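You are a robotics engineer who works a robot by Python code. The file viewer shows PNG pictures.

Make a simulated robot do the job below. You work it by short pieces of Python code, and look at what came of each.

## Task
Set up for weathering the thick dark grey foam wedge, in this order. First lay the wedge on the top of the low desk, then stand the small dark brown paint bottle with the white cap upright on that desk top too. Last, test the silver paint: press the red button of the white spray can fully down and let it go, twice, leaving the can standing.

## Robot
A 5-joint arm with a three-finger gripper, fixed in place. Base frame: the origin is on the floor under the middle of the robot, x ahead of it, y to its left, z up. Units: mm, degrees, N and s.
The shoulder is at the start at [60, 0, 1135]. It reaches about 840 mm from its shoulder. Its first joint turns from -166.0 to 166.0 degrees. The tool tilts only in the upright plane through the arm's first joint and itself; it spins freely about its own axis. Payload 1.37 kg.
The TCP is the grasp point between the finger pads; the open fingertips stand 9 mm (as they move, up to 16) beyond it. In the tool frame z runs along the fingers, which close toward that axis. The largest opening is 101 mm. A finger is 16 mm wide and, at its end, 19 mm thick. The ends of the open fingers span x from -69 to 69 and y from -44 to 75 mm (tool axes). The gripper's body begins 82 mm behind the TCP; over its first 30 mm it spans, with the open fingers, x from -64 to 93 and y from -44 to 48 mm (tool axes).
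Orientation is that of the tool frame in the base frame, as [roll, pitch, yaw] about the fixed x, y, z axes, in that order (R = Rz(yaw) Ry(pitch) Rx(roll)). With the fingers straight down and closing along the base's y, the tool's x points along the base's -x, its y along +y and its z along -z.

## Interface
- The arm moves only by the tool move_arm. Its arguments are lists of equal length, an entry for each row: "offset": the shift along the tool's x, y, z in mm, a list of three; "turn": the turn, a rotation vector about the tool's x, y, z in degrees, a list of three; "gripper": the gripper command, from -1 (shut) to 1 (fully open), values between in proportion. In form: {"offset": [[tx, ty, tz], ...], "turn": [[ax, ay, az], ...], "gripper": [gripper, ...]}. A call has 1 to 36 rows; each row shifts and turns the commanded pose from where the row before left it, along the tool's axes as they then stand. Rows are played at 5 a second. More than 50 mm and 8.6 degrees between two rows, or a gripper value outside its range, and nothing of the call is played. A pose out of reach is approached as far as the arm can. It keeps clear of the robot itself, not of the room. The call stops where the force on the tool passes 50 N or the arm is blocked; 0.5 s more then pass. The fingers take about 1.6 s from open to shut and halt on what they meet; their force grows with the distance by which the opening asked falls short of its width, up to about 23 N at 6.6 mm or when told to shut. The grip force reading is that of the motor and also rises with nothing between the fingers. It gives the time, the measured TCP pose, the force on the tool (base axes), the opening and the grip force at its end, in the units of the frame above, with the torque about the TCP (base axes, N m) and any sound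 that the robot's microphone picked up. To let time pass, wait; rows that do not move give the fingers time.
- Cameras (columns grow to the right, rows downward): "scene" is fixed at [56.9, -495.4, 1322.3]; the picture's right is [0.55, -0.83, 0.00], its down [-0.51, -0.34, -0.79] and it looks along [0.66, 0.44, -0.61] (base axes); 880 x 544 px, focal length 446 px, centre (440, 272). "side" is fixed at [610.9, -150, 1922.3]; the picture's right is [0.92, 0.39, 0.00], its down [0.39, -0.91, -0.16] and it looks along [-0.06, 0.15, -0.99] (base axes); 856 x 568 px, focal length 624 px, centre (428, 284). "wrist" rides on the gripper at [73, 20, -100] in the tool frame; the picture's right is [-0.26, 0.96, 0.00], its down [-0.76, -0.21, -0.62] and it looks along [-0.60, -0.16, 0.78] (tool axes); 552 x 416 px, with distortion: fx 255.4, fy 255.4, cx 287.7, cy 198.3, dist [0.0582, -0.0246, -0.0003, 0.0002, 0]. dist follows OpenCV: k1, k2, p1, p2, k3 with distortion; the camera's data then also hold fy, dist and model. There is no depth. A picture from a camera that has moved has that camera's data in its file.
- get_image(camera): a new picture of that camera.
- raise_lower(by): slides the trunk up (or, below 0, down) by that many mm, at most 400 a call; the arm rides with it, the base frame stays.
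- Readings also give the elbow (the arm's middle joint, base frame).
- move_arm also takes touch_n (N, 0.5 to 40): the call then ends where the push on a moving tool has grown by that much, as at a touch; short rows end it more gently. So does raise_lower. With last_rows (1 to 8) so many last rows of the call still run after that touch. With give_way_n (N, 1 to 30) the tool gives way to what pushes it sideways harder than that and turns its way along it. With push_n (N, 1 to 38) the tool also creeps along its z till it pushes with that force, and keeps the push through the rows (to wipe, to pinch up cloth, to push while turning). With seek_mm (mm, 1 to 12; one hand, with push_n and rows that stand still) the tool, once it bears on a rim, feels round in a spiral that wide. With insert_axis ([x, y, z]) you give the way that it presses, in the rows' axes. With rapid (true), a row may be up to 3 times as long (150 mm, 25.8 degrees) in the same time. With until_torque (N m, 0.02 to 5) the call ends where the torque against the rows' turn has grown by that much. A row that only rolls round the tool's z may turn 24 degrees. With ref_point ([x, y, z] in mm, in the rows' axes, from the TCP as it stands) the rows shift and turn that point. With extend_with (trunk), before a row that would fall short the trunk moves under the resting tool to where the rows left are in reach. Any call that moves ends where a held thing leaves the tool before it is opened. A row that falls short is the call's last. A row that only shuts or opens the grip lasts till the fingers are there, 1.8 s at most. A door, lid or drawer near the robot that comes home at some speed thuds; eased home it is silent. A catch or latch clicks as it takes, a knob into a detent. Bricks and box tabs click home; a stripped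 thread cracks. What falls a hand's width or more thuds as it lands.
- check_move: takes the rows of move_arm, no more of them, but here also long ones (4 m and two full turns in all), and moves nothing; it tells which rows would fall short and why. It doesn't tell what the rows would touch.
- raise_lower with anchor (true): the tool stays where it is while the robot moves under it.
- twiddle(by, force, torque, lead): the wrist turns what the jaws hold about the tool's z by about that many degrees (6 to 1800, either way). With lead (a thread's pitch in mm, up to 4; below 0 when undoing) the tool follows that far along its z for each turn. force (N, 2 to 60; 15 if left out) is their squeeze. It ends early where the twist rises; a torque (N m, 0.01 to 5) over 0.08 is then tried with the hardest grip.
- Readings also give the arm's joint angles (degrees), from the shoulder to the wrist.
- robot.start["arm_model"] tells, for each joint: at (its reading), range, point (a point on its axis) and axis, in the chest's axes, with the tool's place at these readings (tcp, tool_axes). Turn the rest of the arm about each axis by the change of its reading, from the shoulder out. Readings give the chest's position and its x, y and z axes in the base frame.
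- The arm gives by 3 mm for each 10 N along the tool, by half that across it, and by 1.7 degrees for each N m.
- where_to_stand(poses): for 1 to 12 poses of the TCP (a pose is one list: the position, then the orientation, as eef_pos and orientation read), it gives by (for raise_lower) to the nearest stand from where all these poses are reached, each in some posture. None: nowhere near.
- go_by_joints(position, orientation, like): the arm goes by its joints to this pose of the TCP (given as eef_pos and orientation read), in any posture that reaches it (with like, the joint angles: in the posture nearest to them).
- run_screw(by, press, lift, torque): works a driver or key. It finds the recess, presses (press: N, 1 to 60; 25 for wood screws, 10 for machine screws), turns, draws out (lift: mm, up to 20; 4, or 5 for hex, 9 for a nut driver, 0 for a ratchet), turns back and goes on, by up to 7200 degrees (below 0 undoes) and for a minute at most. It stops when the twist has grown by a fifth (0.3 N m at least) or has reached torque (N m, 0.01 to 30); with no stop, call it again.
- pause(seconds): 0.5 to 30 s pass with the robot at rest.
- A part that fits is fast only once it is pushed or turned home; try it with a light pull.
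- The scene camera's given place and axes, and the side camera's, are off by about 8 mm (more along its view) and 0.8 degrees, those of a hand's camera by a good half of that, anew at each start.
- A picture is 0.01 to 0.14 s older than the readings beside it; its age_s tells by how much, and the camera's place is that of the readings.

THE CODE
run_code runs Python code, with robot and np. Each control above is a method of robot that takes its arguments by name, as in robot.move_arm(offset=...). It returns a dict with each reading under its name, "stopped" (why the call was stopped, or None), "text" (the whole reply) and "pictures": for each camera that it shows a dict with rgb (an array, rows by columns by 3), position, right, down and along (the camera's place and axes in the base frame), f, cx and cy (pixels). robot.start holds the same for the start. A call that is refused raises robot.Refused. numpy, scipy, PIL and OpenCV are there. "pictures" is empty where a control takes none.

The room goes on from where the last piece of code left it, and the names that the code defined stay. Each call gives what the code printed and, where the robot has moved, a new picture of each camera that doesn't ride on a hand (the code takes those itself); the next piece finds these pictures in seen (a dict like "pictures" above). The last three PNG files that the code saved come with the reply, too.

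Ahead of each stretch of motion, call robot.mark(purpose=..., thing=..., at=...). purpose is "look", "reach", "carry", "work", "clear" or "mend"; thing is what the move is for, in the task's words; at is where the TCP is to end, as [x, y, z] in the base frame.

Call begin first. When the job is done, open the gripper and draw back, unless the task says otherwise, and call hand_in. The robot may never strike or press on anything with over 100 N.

Request:
begin()

```text
The code runs in /workdir/runs/start0.
time_s: 0.0
eef_pos: [359.8, 283.1, 1037.3]
orientation: [180.0, 0.1, 180.0]
wrist_force: [-0.1, 0.2, 0.0]
moment: [0.03, -0.01, 0.04]
finger_gap: 98.1
finger_force: 0.0
joint angles: [-43.2, 30.7, 0.0, 99.2, 0.0, 50.7, 43.2]
elbow: [206.9, 137.5, 1405.8]
trunk travel left (down, up): [-534.0, 56.0]
chest position: [-10.7, -7.9, 1135.7]
chest axes: [[1.0, 0.0, 0.0085], [0.0, 1.0, 0.0066], [-0.0085, -0.0066, 0.9999]]
at 0 s; pictures: scene, side
```

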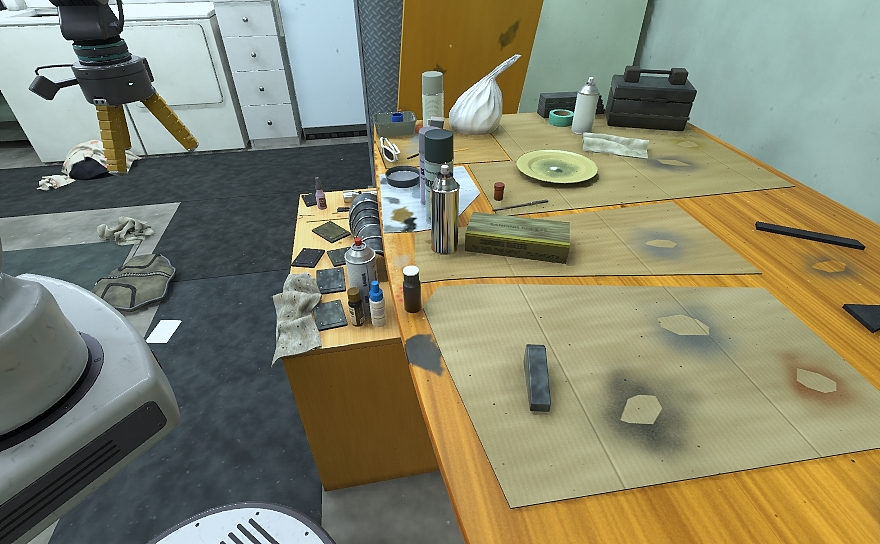

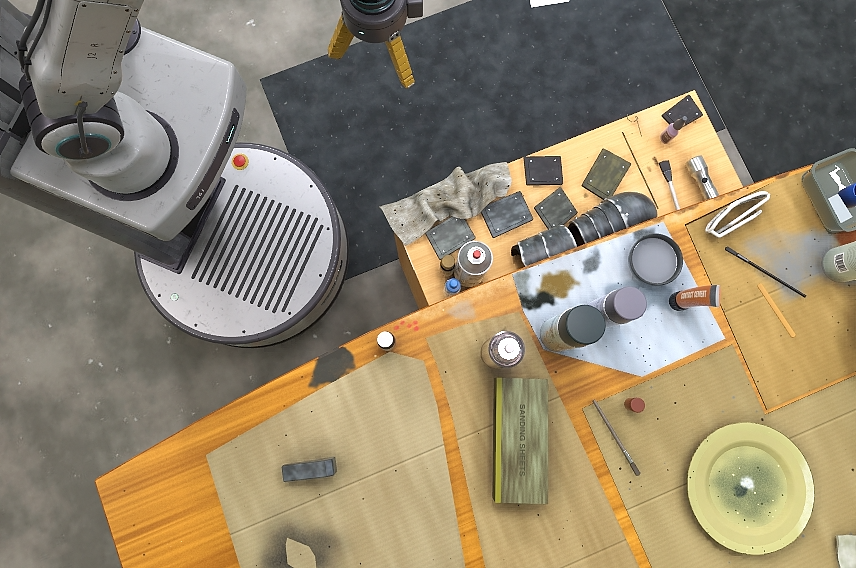

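```python
from PIL import Image
import pprint
s=robot.start
print({k:v for k,v in s.items() if k not in('pictures','text')})
P=s['pictures']
for k,v in P.items(): print(k,{a:b for a,b in v.items() if a!='rgb'})
def crop(pic,box,sc,name):
    im=Image.fromarray(pic['rgb']).crop(box); im=im.resize((int(im.width*sc),int(im.height*sc)),Image.LANCZOS); im.save(name)
crop(P['side'],(360,70,760,370),3.5,'a.png')
crop(P['scene'],(260,130,520,380),4.5,'b.png')
w=robot.get_image('wrist')
print(w.keys())
W0=w['pictures']['wrist']; print({a:b for a,b in W0.items() if a!='rgb'})
crop(W0,(0,0,552,416),2,'c.png')
```

```text
{'stopped': None, 'time_s': 0.0, 'eef_pos': [359.8, 283.1, 1037.3], 'orientation': [180.0, 0.1, 180.0], 'wrist_force': [-0.1, 0.2, 0.0], 'moment': [0.03, -0.01, 0.04], 'finger_gap': 98.1, 'finger_force': 0.0, 'joint angles': [-43.2, 30.7, 0.0, 99.2, 0.0, 50.7, 43.2], 'elbow': [206.9, 137.5, 1405.8], 'trunk travel left (down, up)': [-534.0, 56.0], 'chest position': [-10.7, -7.9, 1135.7], 'chest axes': [[1.0, 0.0, 0.0085], [0.0, 1.0, 0.0066], [-0.0085, -0.0066, 0.9999]], 'arm_model': {'at': [-43.18, 30.65, 0.0, 99.17, 0.0, 50.7, 43.19], 'range': [[-164.0, 164.0], [-84.0, 118.0], [0.0, 0.0], [2.0, 147.0], [0.0, 0.0], [-115.0, 115.0], [-172.0, 172.0]], 'point': [[68.3, 6.5, -158.1], [69.7, 7.5, -1.8], [108.1, 43.4, 84.9], [219.5, 147.8, 268.8], [282.8, 207.2, 240.8], [382.1, 300.5, 124.7], [381.0, 299.6, 54.7]], 'axis': [[-0.0085, -0.0066, -0.9999], [-0.6843, 0.7292, 0.001], [0.0, 0.0, 0.0], [-0.6843, 0.7292, 0.001], [0.0, 0.0, 0.0], [-0.6843, 0.7292, 0.001], [-0.0152, -0.0129, -0.9998]], 'slides': [False, False, False, False, False, False, False], 'tcp': [378.5, 297.5, -110.2], 'tool_axes': [[-0.9999, 0.0002, 0.0152], [0.0, 0.9999, -0.0129], [-0.0152, -0.0129, -0.9998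]]}}
scene {'position': array([  56.9, -495.4, 1322.3]), 'right': array([ 0.5518, -0.834 ,  0.    ]), 'down': array([-0.5104, -0.3377, -0.7908]), 'along': array([ 0.6595,  0.4363, -0.6121]), 'f': 446.3, 'cx': 440.0, 'cy': 272.0, 'age_s': 0.05}
wrist {'position': array([ 286.8,  302.6, 1137. ]), 'right': array([0.2641, 0.9645, 0.0013]), 'down': array([ 0.7547, -0.2076,  0.6224]), 'along': array([ 0.6006, -0.1634, -0.7827]), 'f': 255.4, 'cx': 287.7, 'cy': 198.3, 'fy': 255.4, 'dist': array([ 0.0582, -0.0246, -0.0003,  0.0002,  0.    ]), 'model': 'radial', 'age_s': 0.041}
side {'position': array([ 610.9, -150. , 1922.3]), 'right': array([0.9203, 0.3911, 0.    ]), 'down': array([ 0.3862, -0.9087, -0.1586]), 'along': array([-0.062 ,  0.1459, -0.9873]), 'f': 623.6, 'cx': 428.0, 'cy': 284.0, 'age_s': 0.035}
Traceback (most recent call last):
  File "code1", line 12, in <module>
    w=robot.get_image('wrist')
TypeError: Robot.__getattr__.<locals>.call() takes 0 positional arguments but 1 was given
at 0 s; pictures: a.png, b.png
```

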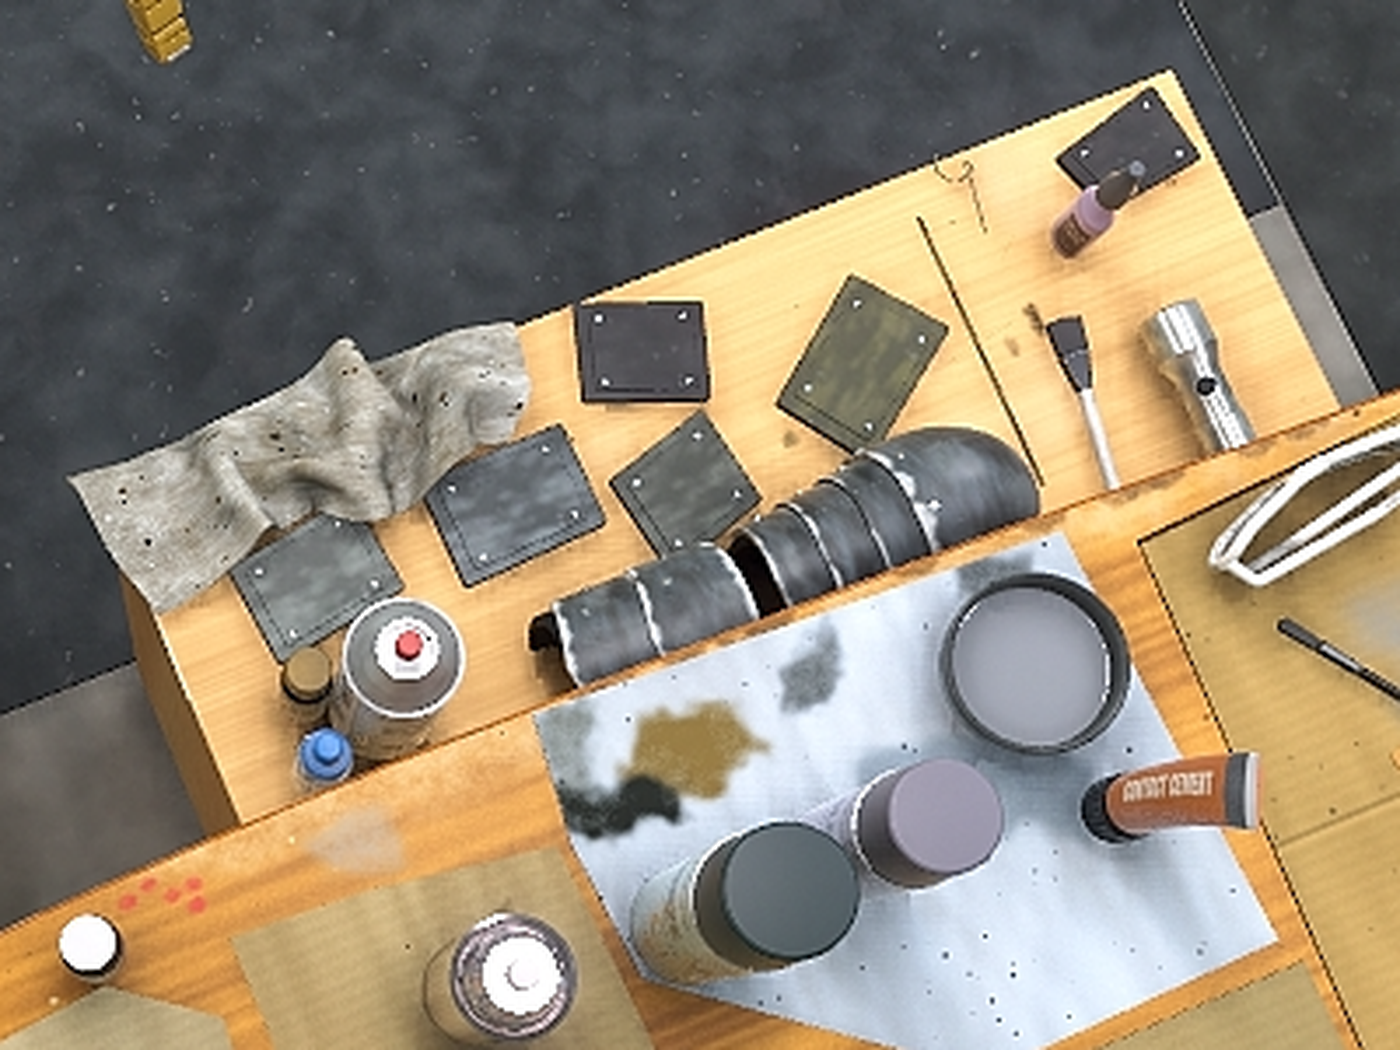

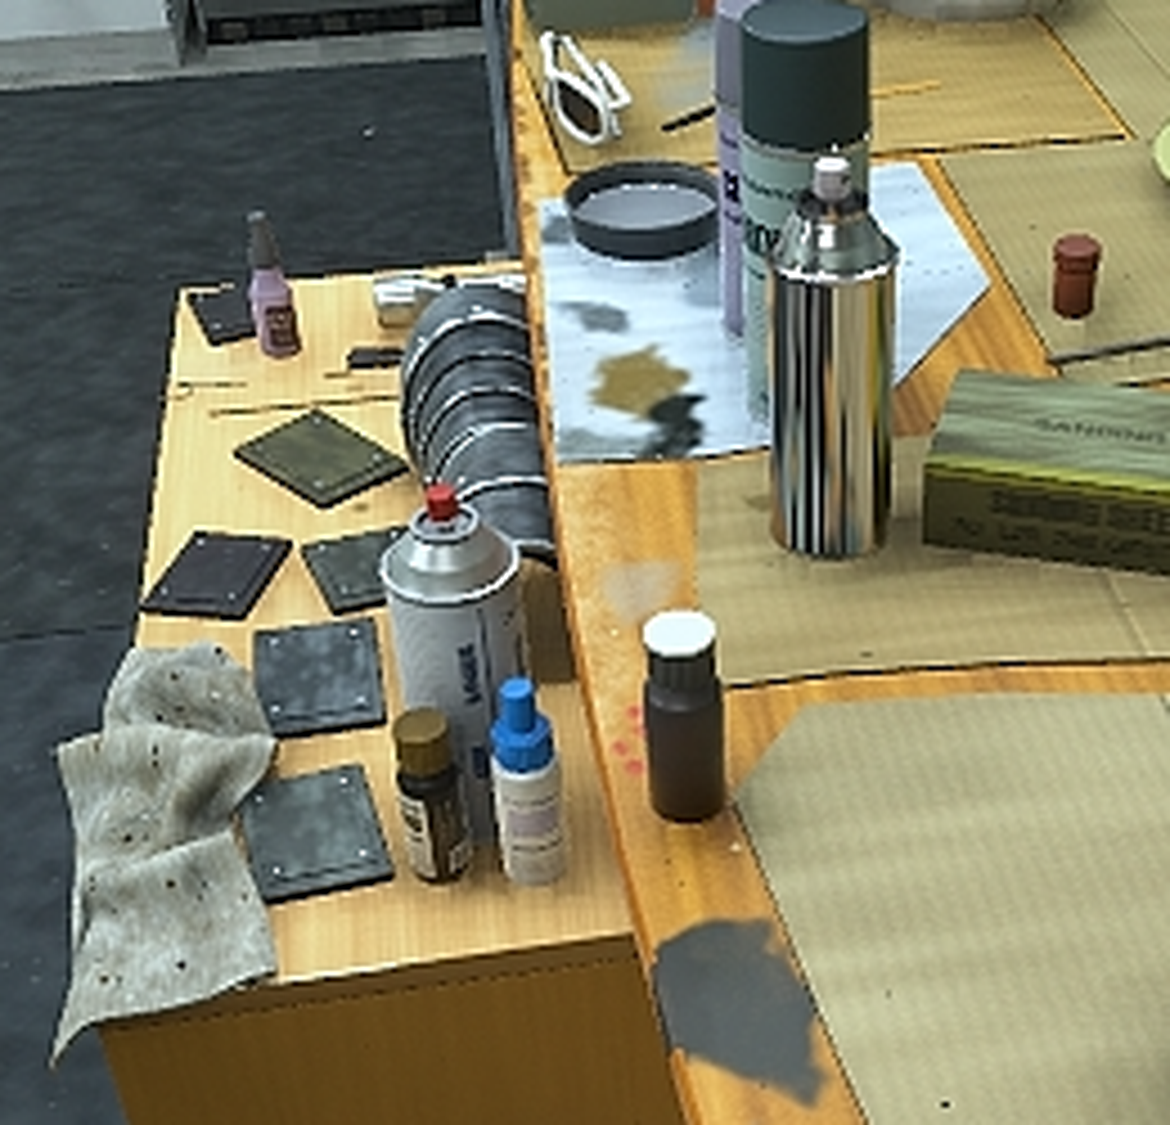

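```python
W0=P['wrist']
crop(W0,(0,0,552,416),2.5,'c.png')
crop(P['side'],(260,310,420,500),7,'a.png')
crop(P['scene'],(380,250,580,430),6,'b.png')
```

```text
at 0 s; pictures: c.png, a.png, b.png
```

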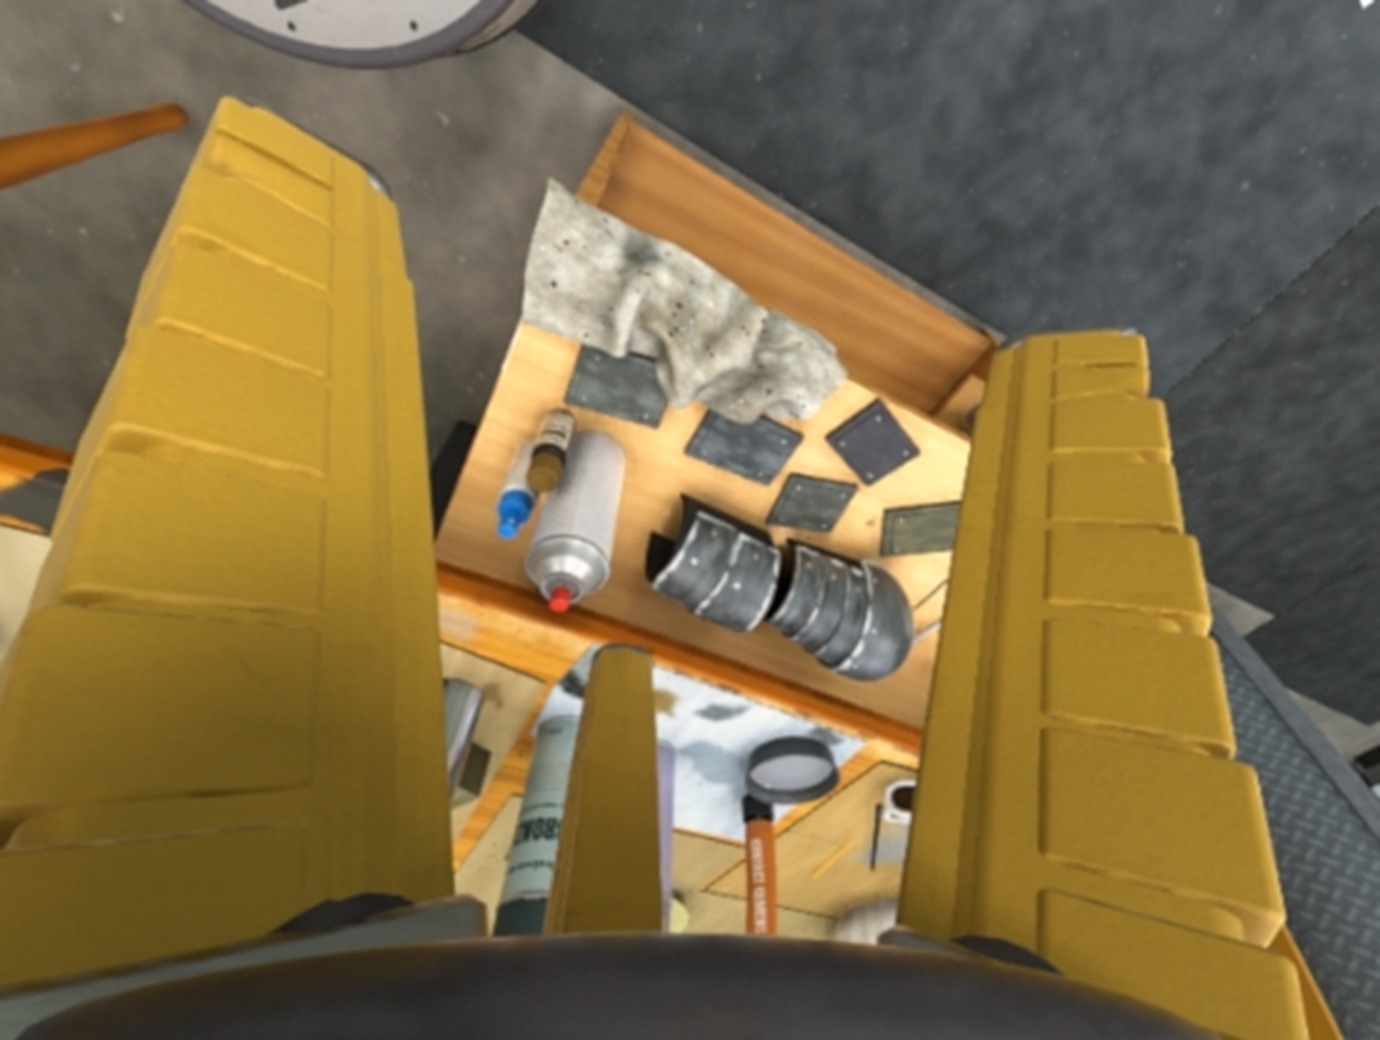

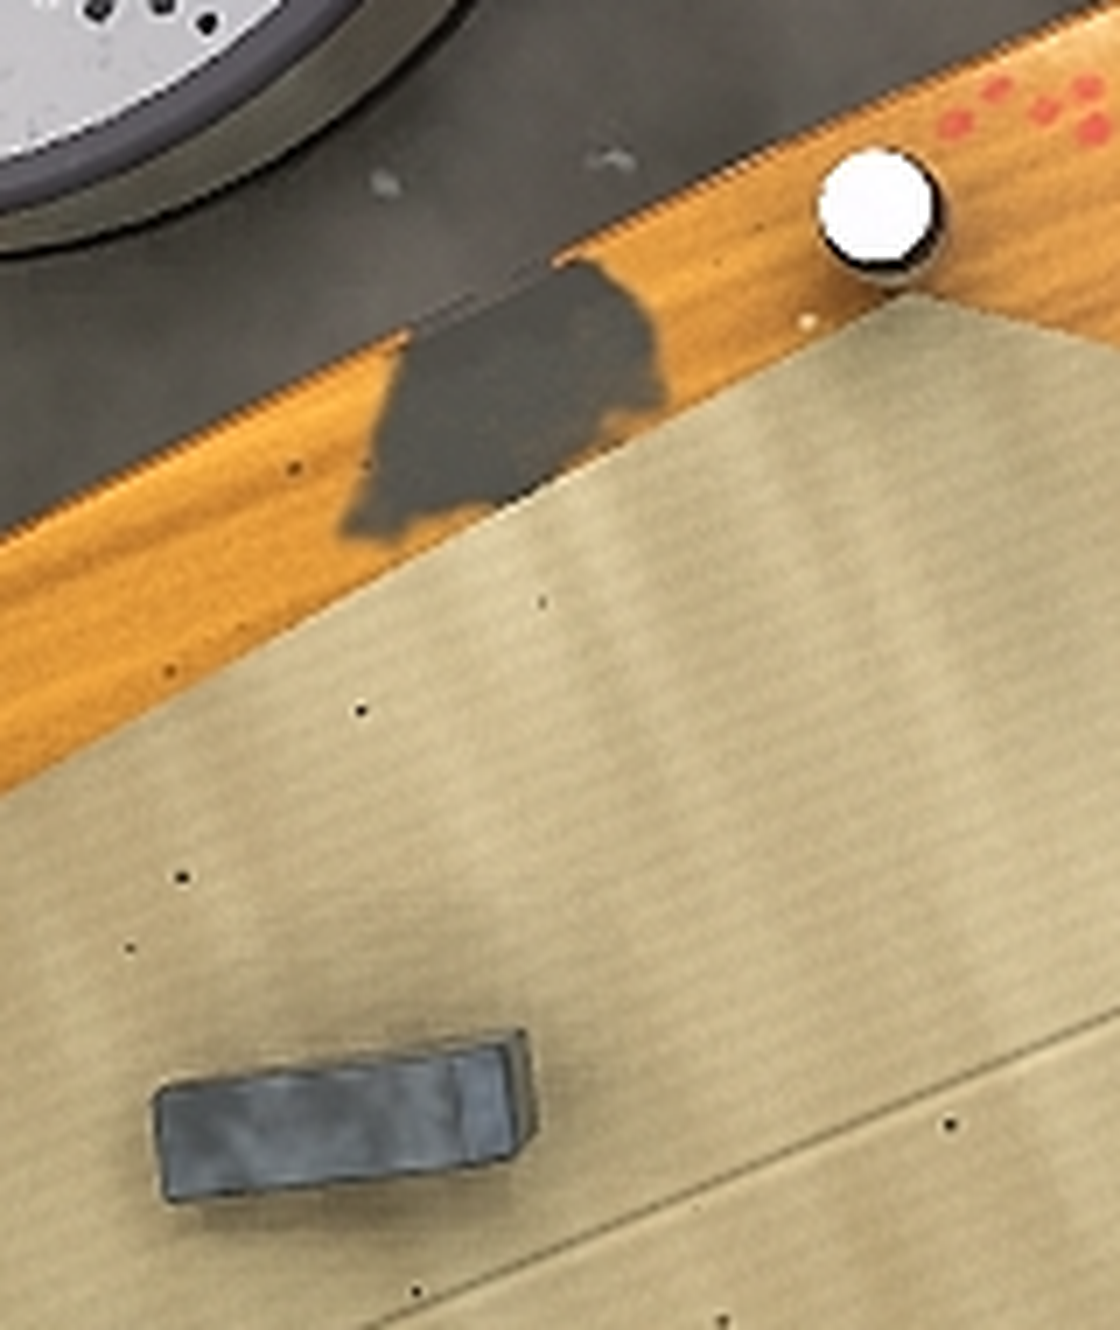

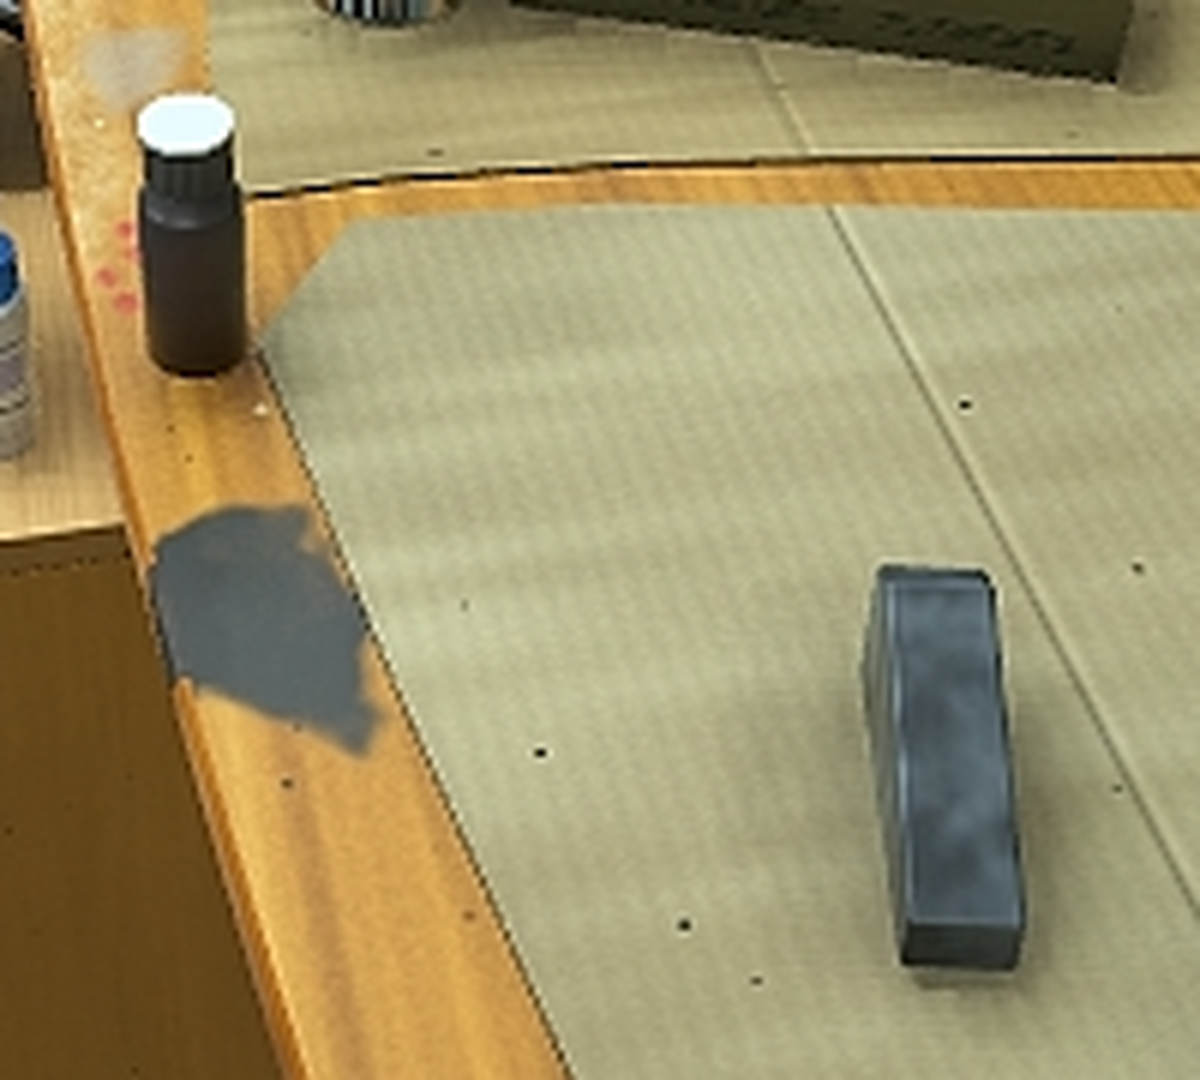

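```python
import cv2
from scipy.spatial.transform import Rotation as Ro
from scipy.optimize import least_squares
def camR(c): return np.array([c['right'],c['down'],c['along']]).T
def ray(c,uv):
    if 'dist' in c:
        K=np.array([[c['f'],0,c['cx']],[0,c['fy'],c['cy']],[0,0,1]])
        x,y=cv2.undistortPoints(np.array([[uv]],float),K,np.array(c['dist']))[0,0]
    else: x,y=(uv[0]-c['cx'])/c['f'],(uv[1]-c['cy'])/c['f']
    d=camR(c)@np.array([x,y,1]); return np.array(c['position']),d/np.linalg.norm(d)
def proj(c,p):
    q=camR(c).T@(np.array(p,float)-c['position']); x,y=q[0]/q[2],q[1]/q[2]
    if 'dist' in c:
        k1,k2,p1,p2,k3=c['dist']; r=x*x+y*y; g=1+k1*r+k2*r*r
        x,y=x*g+2*p1*x*y+p2*(r+2*x*x), y*g+p1*(r+2*y*y)+2*p2*x*y
    return np.array([c['cx']+c['f']*x,c['cy']+c['f']*y])
def tri(obs):
    A=np.zeros((3,3));b=np.zeros(3)
    for c,uv in obs:
        o,d=ray(c,uv);M=np.eye(3)-np.outer(d,d);A+=M;b+=M@o
    p=np.linalg.solve(A,b); return p,[round(float(np.linalg.norm(proj(c,p)-uv)),1) for c,uv in obs]
def onz(c,uv,z):
    o,d=ray(c,uv); return o+d*(z-o[2])/d[2]
sc2=lambda u,v:('scene',(380+u/6,250+v/6)); si2=lambda u,v:('side',(260+u/7,310+v/7))
sc1=lambda u,v:('scene',(260+u/4.5,130+v/4.5)); si1=lambda u,v:('side',(360+u/3.5,70+v/3.5)); w0=lambda u,v:('wrist',(u/2.5,v/2.5))
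F={'t1':[sc2(540,752),si2(361,710)],'t2':[sc2(685,924),si2(182,877)],'t3':[sc2(757,980),si2(130,947)],'t4':[sc2(1137,568),si2(722,1322)],
't5':[sc2(965,404),si2(950,1125)],'t6':[sc2(1117,789),si2(416,1292)],'t7':[sc2(287,783),si2(294,468)],'t8':[sc2(261,409),si2(807,321)],
'tpaper':[sc1(557,462),si1(534,714),w0(590,645)],'tpaper2':[sc1(540,200),si1(1062,531),w0(868,740)],'tp3':[sc1(990,285),si1(1279,940)],
'tspot':[sc1(598,316),si1(812,672),w0(717,712)],
'cap':[sc2(186,124),si2(875,206)],
'wl1':[sc2(905,920),si2(157,1090)],'wl2':[sc2(1022,922),si2(168,1200)],'wh1':[sc2(882,567),si2(503,1045)],'wh2':[sc2(990,570),si2(517,1157)],
'btn':[si1(408,643),sc1(440,492),w0(559,604)],'corner':[si1(1170,70),sc1(180,289)],
'd1':[si1(574,304),sc1(143,607),w0(877,398)],'d2':[si1(705,301),sc1(196,533),w0(920,452)],'d3':[si1(712,401),sc1(292,538),w0(868,486)],'d4':[si1(582,403),sc1(243,612),w0(826,437)],
'd5':[si1(851,275),sc1(235,452)],'d6':[si1(949,326),sc1(315,410)],'d7':[si1(778,404),sc1(322,503),w0(882,510)],
'd8':[si1(561,423),sc1(253,627),w0(803,436)],'d9':[si1(607,524),sc1(377,617),w0(768,485)],'d10':[si1(466,586),sc1(385,717),w0(684,452)],
'blue':[si1(326,745),sc1(516,686),w0(507,532)],'gold':[si1(307,670),sc1(421,724),w0(543,480)],
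}
for k,o in F.items():
    p,e=tri([(P[c],uv) for c,uv in o]); print(k,p.round(1),e)
```

```text
t1 [ 442.6 -283.7  785.7] [6.0, 5.2]
t2 [ 417.6 -338.9  785.9] [6.0, 5.0]
t3 [ 412.8 -359.9  786.3] [6.3, 5.1]
t4 [ 587.2 -385.9  784. ] [5.9, 5.7]
t5 [ 621.4 -320.5  783.5] [5.9, 6.0]
t6 [ 513.5 -408.9  783.9] [6.1, 5.4]
t7 [ 401.2 -234.8  782.9] [6.0, 5.1]
t8 [ 508.6 -149.5  781.6] [6.0, 5.8]
tpaper [682.1  83.  786.7] [5.7, 7.8, 1.3]
tpaper2 [910.9 289.3 778.4] [6.0, 8.5, 0.6]
tp3 [1143.6  126.8  669.7] [14.1, 22.2]
tspot [810.1 160.2 785.7] [5.7, 8.7, 1.1]
cap [ 520.5 -118.1  865.4] [6.0, 6.1]
wl1 [ 435.9 -385.3  801.8] [5.9, 4.9]
wl2 [ 449.5 -408.1  802.8] [6.0, 5.0]
wh1 [ 513.1 -339.6  823.2] [6.4, 5.8]
wh2 [ 527.  -362.6  823.3] [6.5, 6.0]
btn [607.8  90.1 806.6] [7.2, 5.9, 0.8]
corner [918.3 668.2 607. ] [8.8, 6.1]
d1 [620.7 369.5 613.2] [8.3, 6.5, 2.5]
d2 [695.4 404.6 610. ] [8.3, 5.8, 2.4]
d3 [722.6 347.4 611.6] [7.3, 5.5, 1.6]
d4 [649.1 314.4 613.9] [7.2, 6.1, 1.4]
d5 [777.4 459.7 608.8] [8.2, 6.3]
d6 [845.1 452.4 609. ] [8.0, 5.9]
d7 [760.5 359.5 611.7] [8.0, 5.5, 2.3]
d8 [640.3 294.8 617.3] [7.4, 5.8, 2.0]
d9 [691.4 247.6 612.7] [7.6, 6.0, 1.2]
d10 [625.3 177.  616.2] [7.2, 5.8, 1.0]
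blue [587.2  35.7 729.5] [7.1, 5.9, 1.1]
gold [560.5  75.4 705.6] [6.9, 5.9, 0.8]
at 0 s; pictures: none, as the robot has not moved
```

```python
F.pop('tp3',None)
def Rof(r): return Ro.from_euler('xyz',r['orientation'],degrees=True).as_matrix()
CAM={'scene':P['scene'],'side':P['side'],'wrist':P['wrist']}
def kind(n): return n if n in('scene','side') else 'wrist'
def corr(c,x):
    R=camR(c); R2=R@Ro.from_rotvec(np.radians(x[3:])).as_matrix()
    d=dict(c); d['position']=np.array(c['position'])+R@x[:3]; d['right'],d['down'],d['along']=R2.T; return d
KNOWN={}
def BA(verbose=True):
    names=list(F); p0=[tri([(CAM[c],uv) for c,uv in F[k]])[0] if len(F[k])>1 else np.array(KNOWN[k][0],float) for k in names]
    def un(x): return {'scene':x[:6],'side':x[6:12],'wrist':x[12:18]},x[18],x[19],x[20:].reshape(-1,3)
    def res(x):
        X,zt,zd,pts=un(x); C={n:corr(c,X[kind(n)]) for n,c in CAM.items()}
        r=[X['scene']/np.array([5,5,8,.5,.5,.5]),X['side']/np.array([5,5,8,.5,.5,.5]),X['wrist']/np.array([3,3,4,.3,.3,.3])]
        for k,p in zip(names,pts):
            for c,uv in F[k]: r.append((proj(C[c],p)-uv)/(0.5 if kind(c)!='wrist' else 0.9))
            if k[0]=='t': r.append([(p[2]-zt)/1.])
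            if k[0]=='d': r.append([(p[2]-zd)/1.5])
            if k in KNOWN: r.append((p-KNOWN[k][0])/KNOWN[k][1])
        return np.concatenate(r)
    so=least_squares(res,np.r_[np.zeros(18),784,611,np.ravel(p0)],loss='soft_l1',f_scale=2)
    X,zt,zd,pts=un(so.x); C={n:corr(c,X[kind(n)]) for n,c in CAM.items()}
    print({k:v.round(2) for k,v in X.items()},'table',zt,'plates',zd)
    PT=dict(zip(names,pts))
    if verbose:
        for k,p in PT.items(): print(k,p.round(1),[round(float(np.linalg.norm(proj(C[c],p)-uv)),1) for c,uv in F[k]])
    return X,C,PT
X,C,PT=BA()
def ortho(c,z,xr,yr,s,name,grid=50,marks=[]):
    xs=np.arange(xr[0],xr[1],1/s); ys=np.arange(yr[1],yr[0],-1/s)
    G=np.stack(list(np.meshgrid(xs,ys))+[np.full((len(ys),len(xs)),z)],-1)
    q=(G-c['position'])@camR(c); x=q[...,0]/q[...,2]; y=q[...,1]/q[...,2]
    if 'dist' in c:
        k1,k2=c['dist'][:2]; r=x*x+y*y; g=1+k1*r+k2*r*r; x=x*g;y=y*g
    im=cv2.remap(c['rgb'],(c['cx']+c['f']*x-.5).astype('f'),(c['cy']+c['f']*y-.5).astype('f'),cv2.INTER_CUBIC)
    for gx in range(int(np.ceil(xr[0]/grid)*grid),xr[1],grid):
        u=int((gx-xr[0])*s); cv2.line(im,(u,0),(u,im.shape[0]),(0,200,255),1); cv2.putText(im,str(gx),(u+2,14),0,.5,(255,0,0),1)
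    for gy in range(int(np.ceil(yr[0]/grid)*grid),yr[1],grid):
        v=int((yr[1]-gy)*s); cv2.line(im,(0,v),(im.shape[1],v),(0,200,255),1); cv2.putText(im,str(gy),(2,v-2),0,.5,(255,0,0),1)
    for m in marks: cv2.circle(im,(int((m[0]-xr[0])*s),int((yr[1]-m[1])*s)),3,(255,0,255),-1)
    Image.fromarray(im).save(name)
ortho(C['side'],607,(400,1100),(-50,720),1.7,'a.png')
crop(P['scene'],(10,30,230,200),5,'b.png'); crop(P['side'],(300,0,450,110),7,'c.png')
```

```text
{'scene': array([ 0.41, -1.08, -1.41,  0.16, -0.83, -0.34]), 'side': array([ 1.1 ,  3.24,  5.75, -0.41, -0.02,  0.07]), 'wrist': array([ 0.56, -0.54, -1.95, -0.1 ,  0.17,  0.78])} table 787.789568853542 plates 617.4793286950425
t1 [ 443.9 -283.7  788.2] [0.2, 0.2]
t2 [ 419.5 -338.8  788.1] [0.2, 0.2]
t3 [ 415.  -359.9  788.2] [0.2, 0.2]
t4 [ 588.4 -384.5  788. ] [0.1, 0.1]
t5 [ 621.8 -319.1  788. ] [0.1, 0.1]
t6 [ 515.3 -407.9  787.6] [0.1, 0.1]
t7 [ 401.8 -235.6  787. ] [0.4, 0.4]
t8 [ 507.8 -150.3  787. ] [0.5, 0.3]
tpaper [680.1  84.3 787.9] [0.3, 0.3, 1.3]
tpaper2 [902.2 286.  787.4] [0.3, 0.1, 1.3]
tspot [806.7 161.8 788.2] [0.1, 0.4, 1.7]
cap [ 519.8 -118.6  869. ] [0.2, 0.2]
wl1 [ 437.9 -384.9  804.5] [0.2, 0.3]
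wl2 [ 451.7 -407.5  805.6] [0.2, 0.2]
wh1 [ 514.5 -338.9  826.5] [0.3, 0.3]
wh2 [ 528.5 -361.7  826.7] [0.4, 0.5]
btn [605.4  90.2 808.2] [0.2, 0.1, 0.6]
corner [908.2 662.9 613.8] [0.0, 0.0]
d1 [617.9 369.5 617.3] [0.4, 0.4, 0.6]
d2 [691.3 403.6 616.6] [0.3, 0.4, 0.7]
d3 [718.5 346.2 617.5] [0.5, 0.5, 0.4]
d4 [646.  313.5 618. ] [0.4, 0.5, 1.0]
d5 [769.6 454.8 616.8] [0.2, 0.4]
d6 [836.9 447.8 617.1] [0.1, 0.2]
d7 [756.7 359.3 617.5] [0.2, 0.3, 1.1]
d8 [638.4 295.9 618.8] [0.2, 0.7, 0.6]
d9 [688.2 247.4 617.3] [0.1, 0.3, 0.4]
d10 [623.4 177.9 617.9] [0.1, 0.2, 0.1]
blue [585.3  36.3 730. ] [0.2, 0.1, 0.8]
gold [558.6  75.7 706.5] [0.3, 0.1, 1.0]
at 0 s; pictures: a.png, b.png, c.png
```

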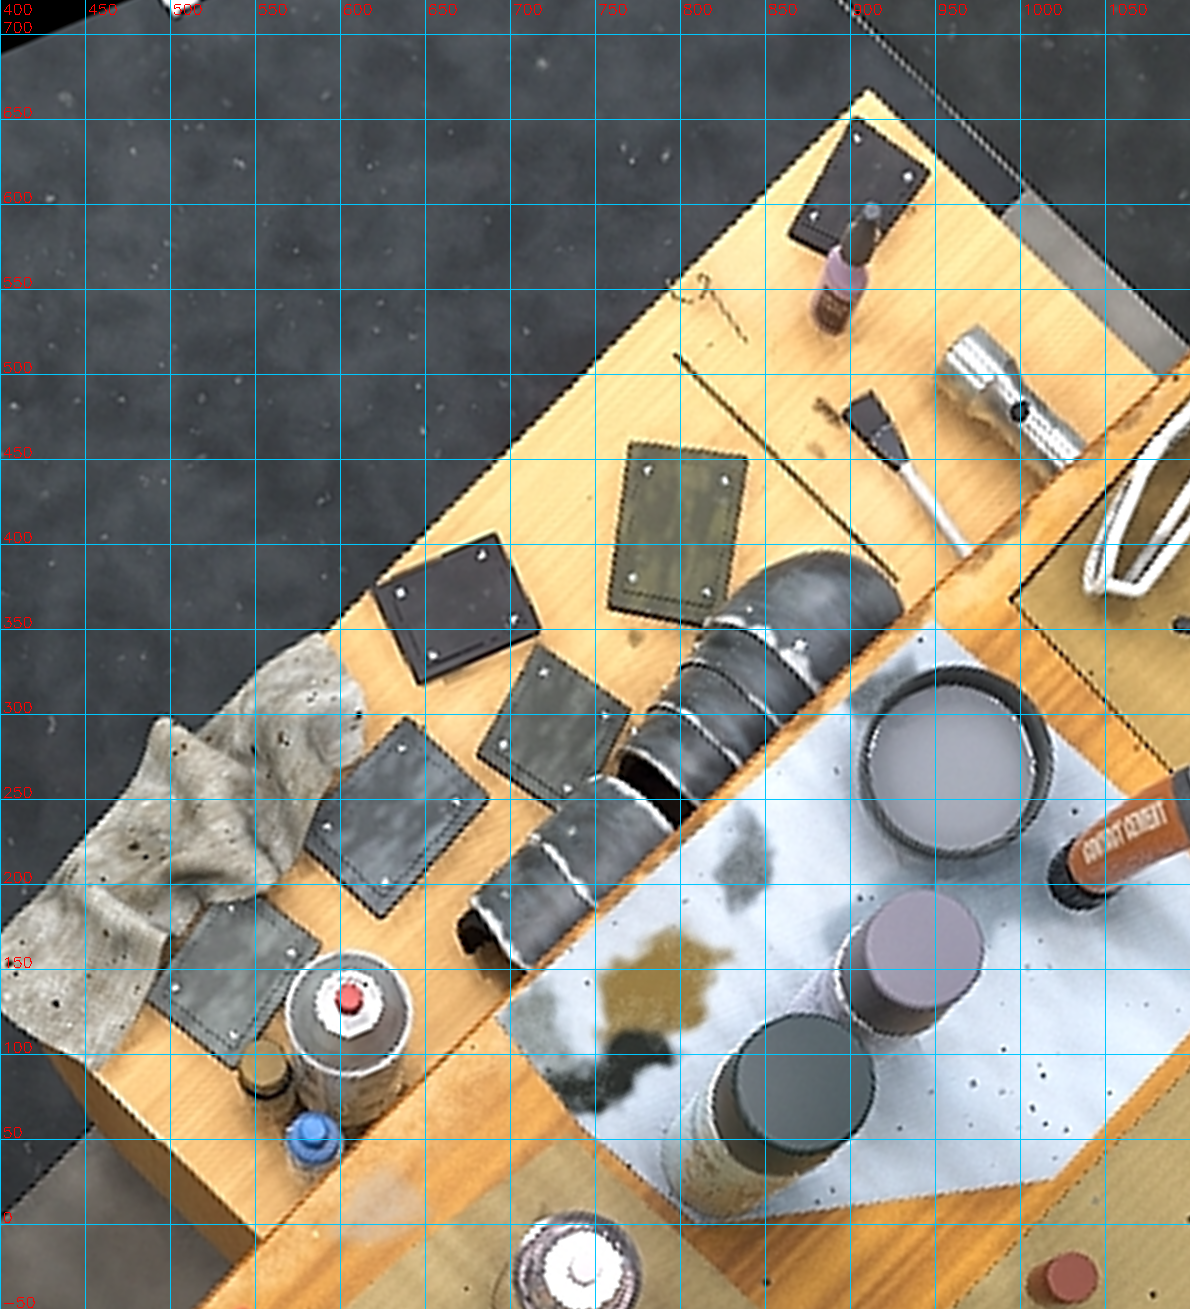

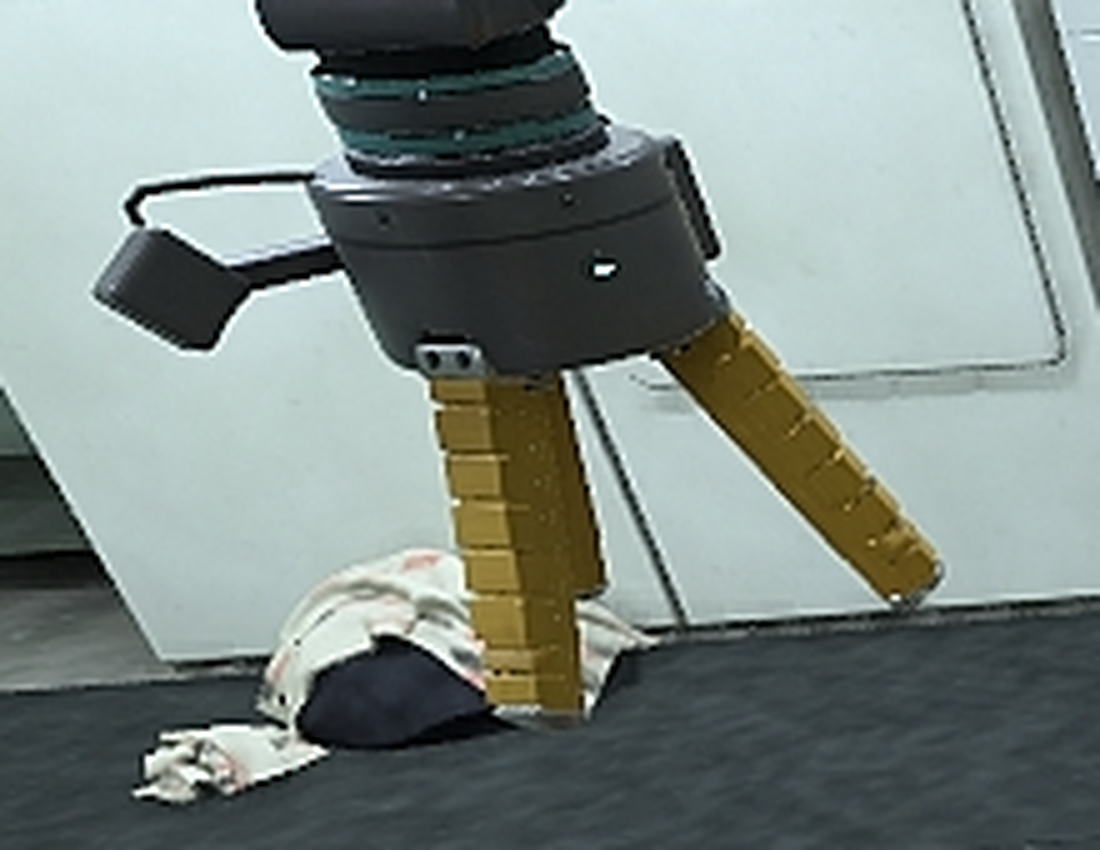

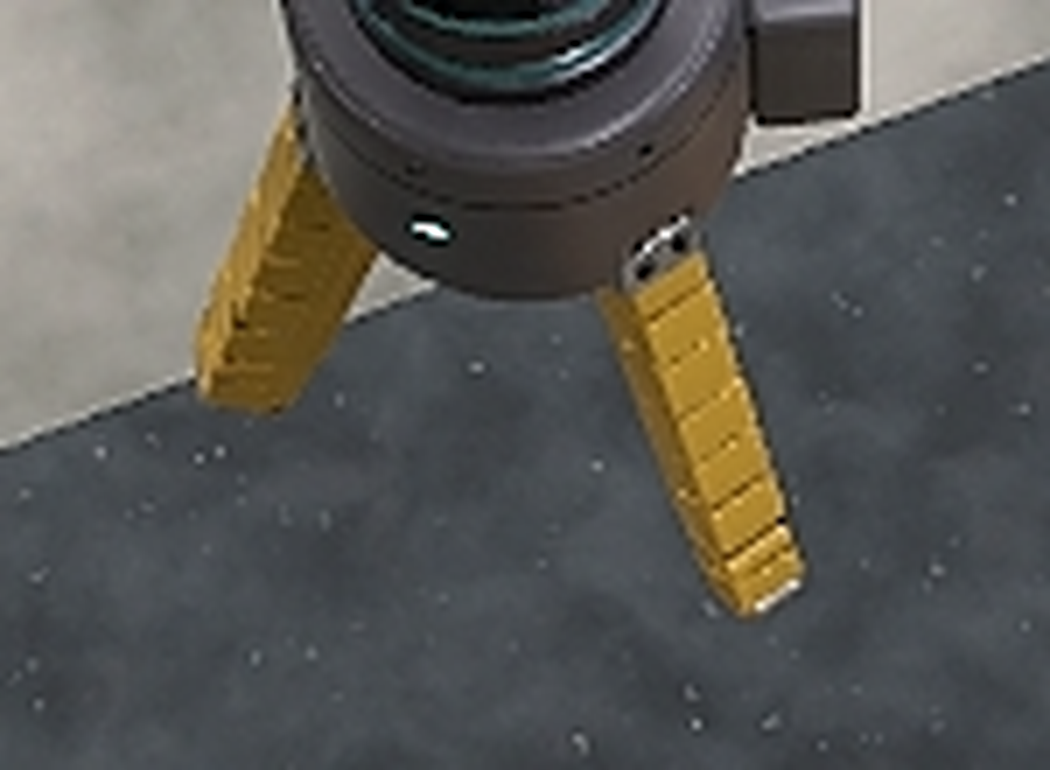

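```python
def avg(cam,n=6):
    L=[robot.get_image(camera=cam)['pictures'][cam] for i in range(n)]
    d=dict(L[-1]); d['rgb']=np.mean([l['rgb'] for l in L],0).round().astype('uint8'); return d
S0=avg('side'); Sc0=avg('scene')
ortho(corr(S0,X['side']),615,(420,740),(-20,360),3.5,'a.png')
ortho(C['wrist'],615,(420,740),(-20,360),3.5,'b.png')
ortho(corr(Sc0,X['scene']),615,(420,740),(-20,360),3.5,'c.png')
```

```text
at 0 s; pictures: a.png, b.png, c.png
```

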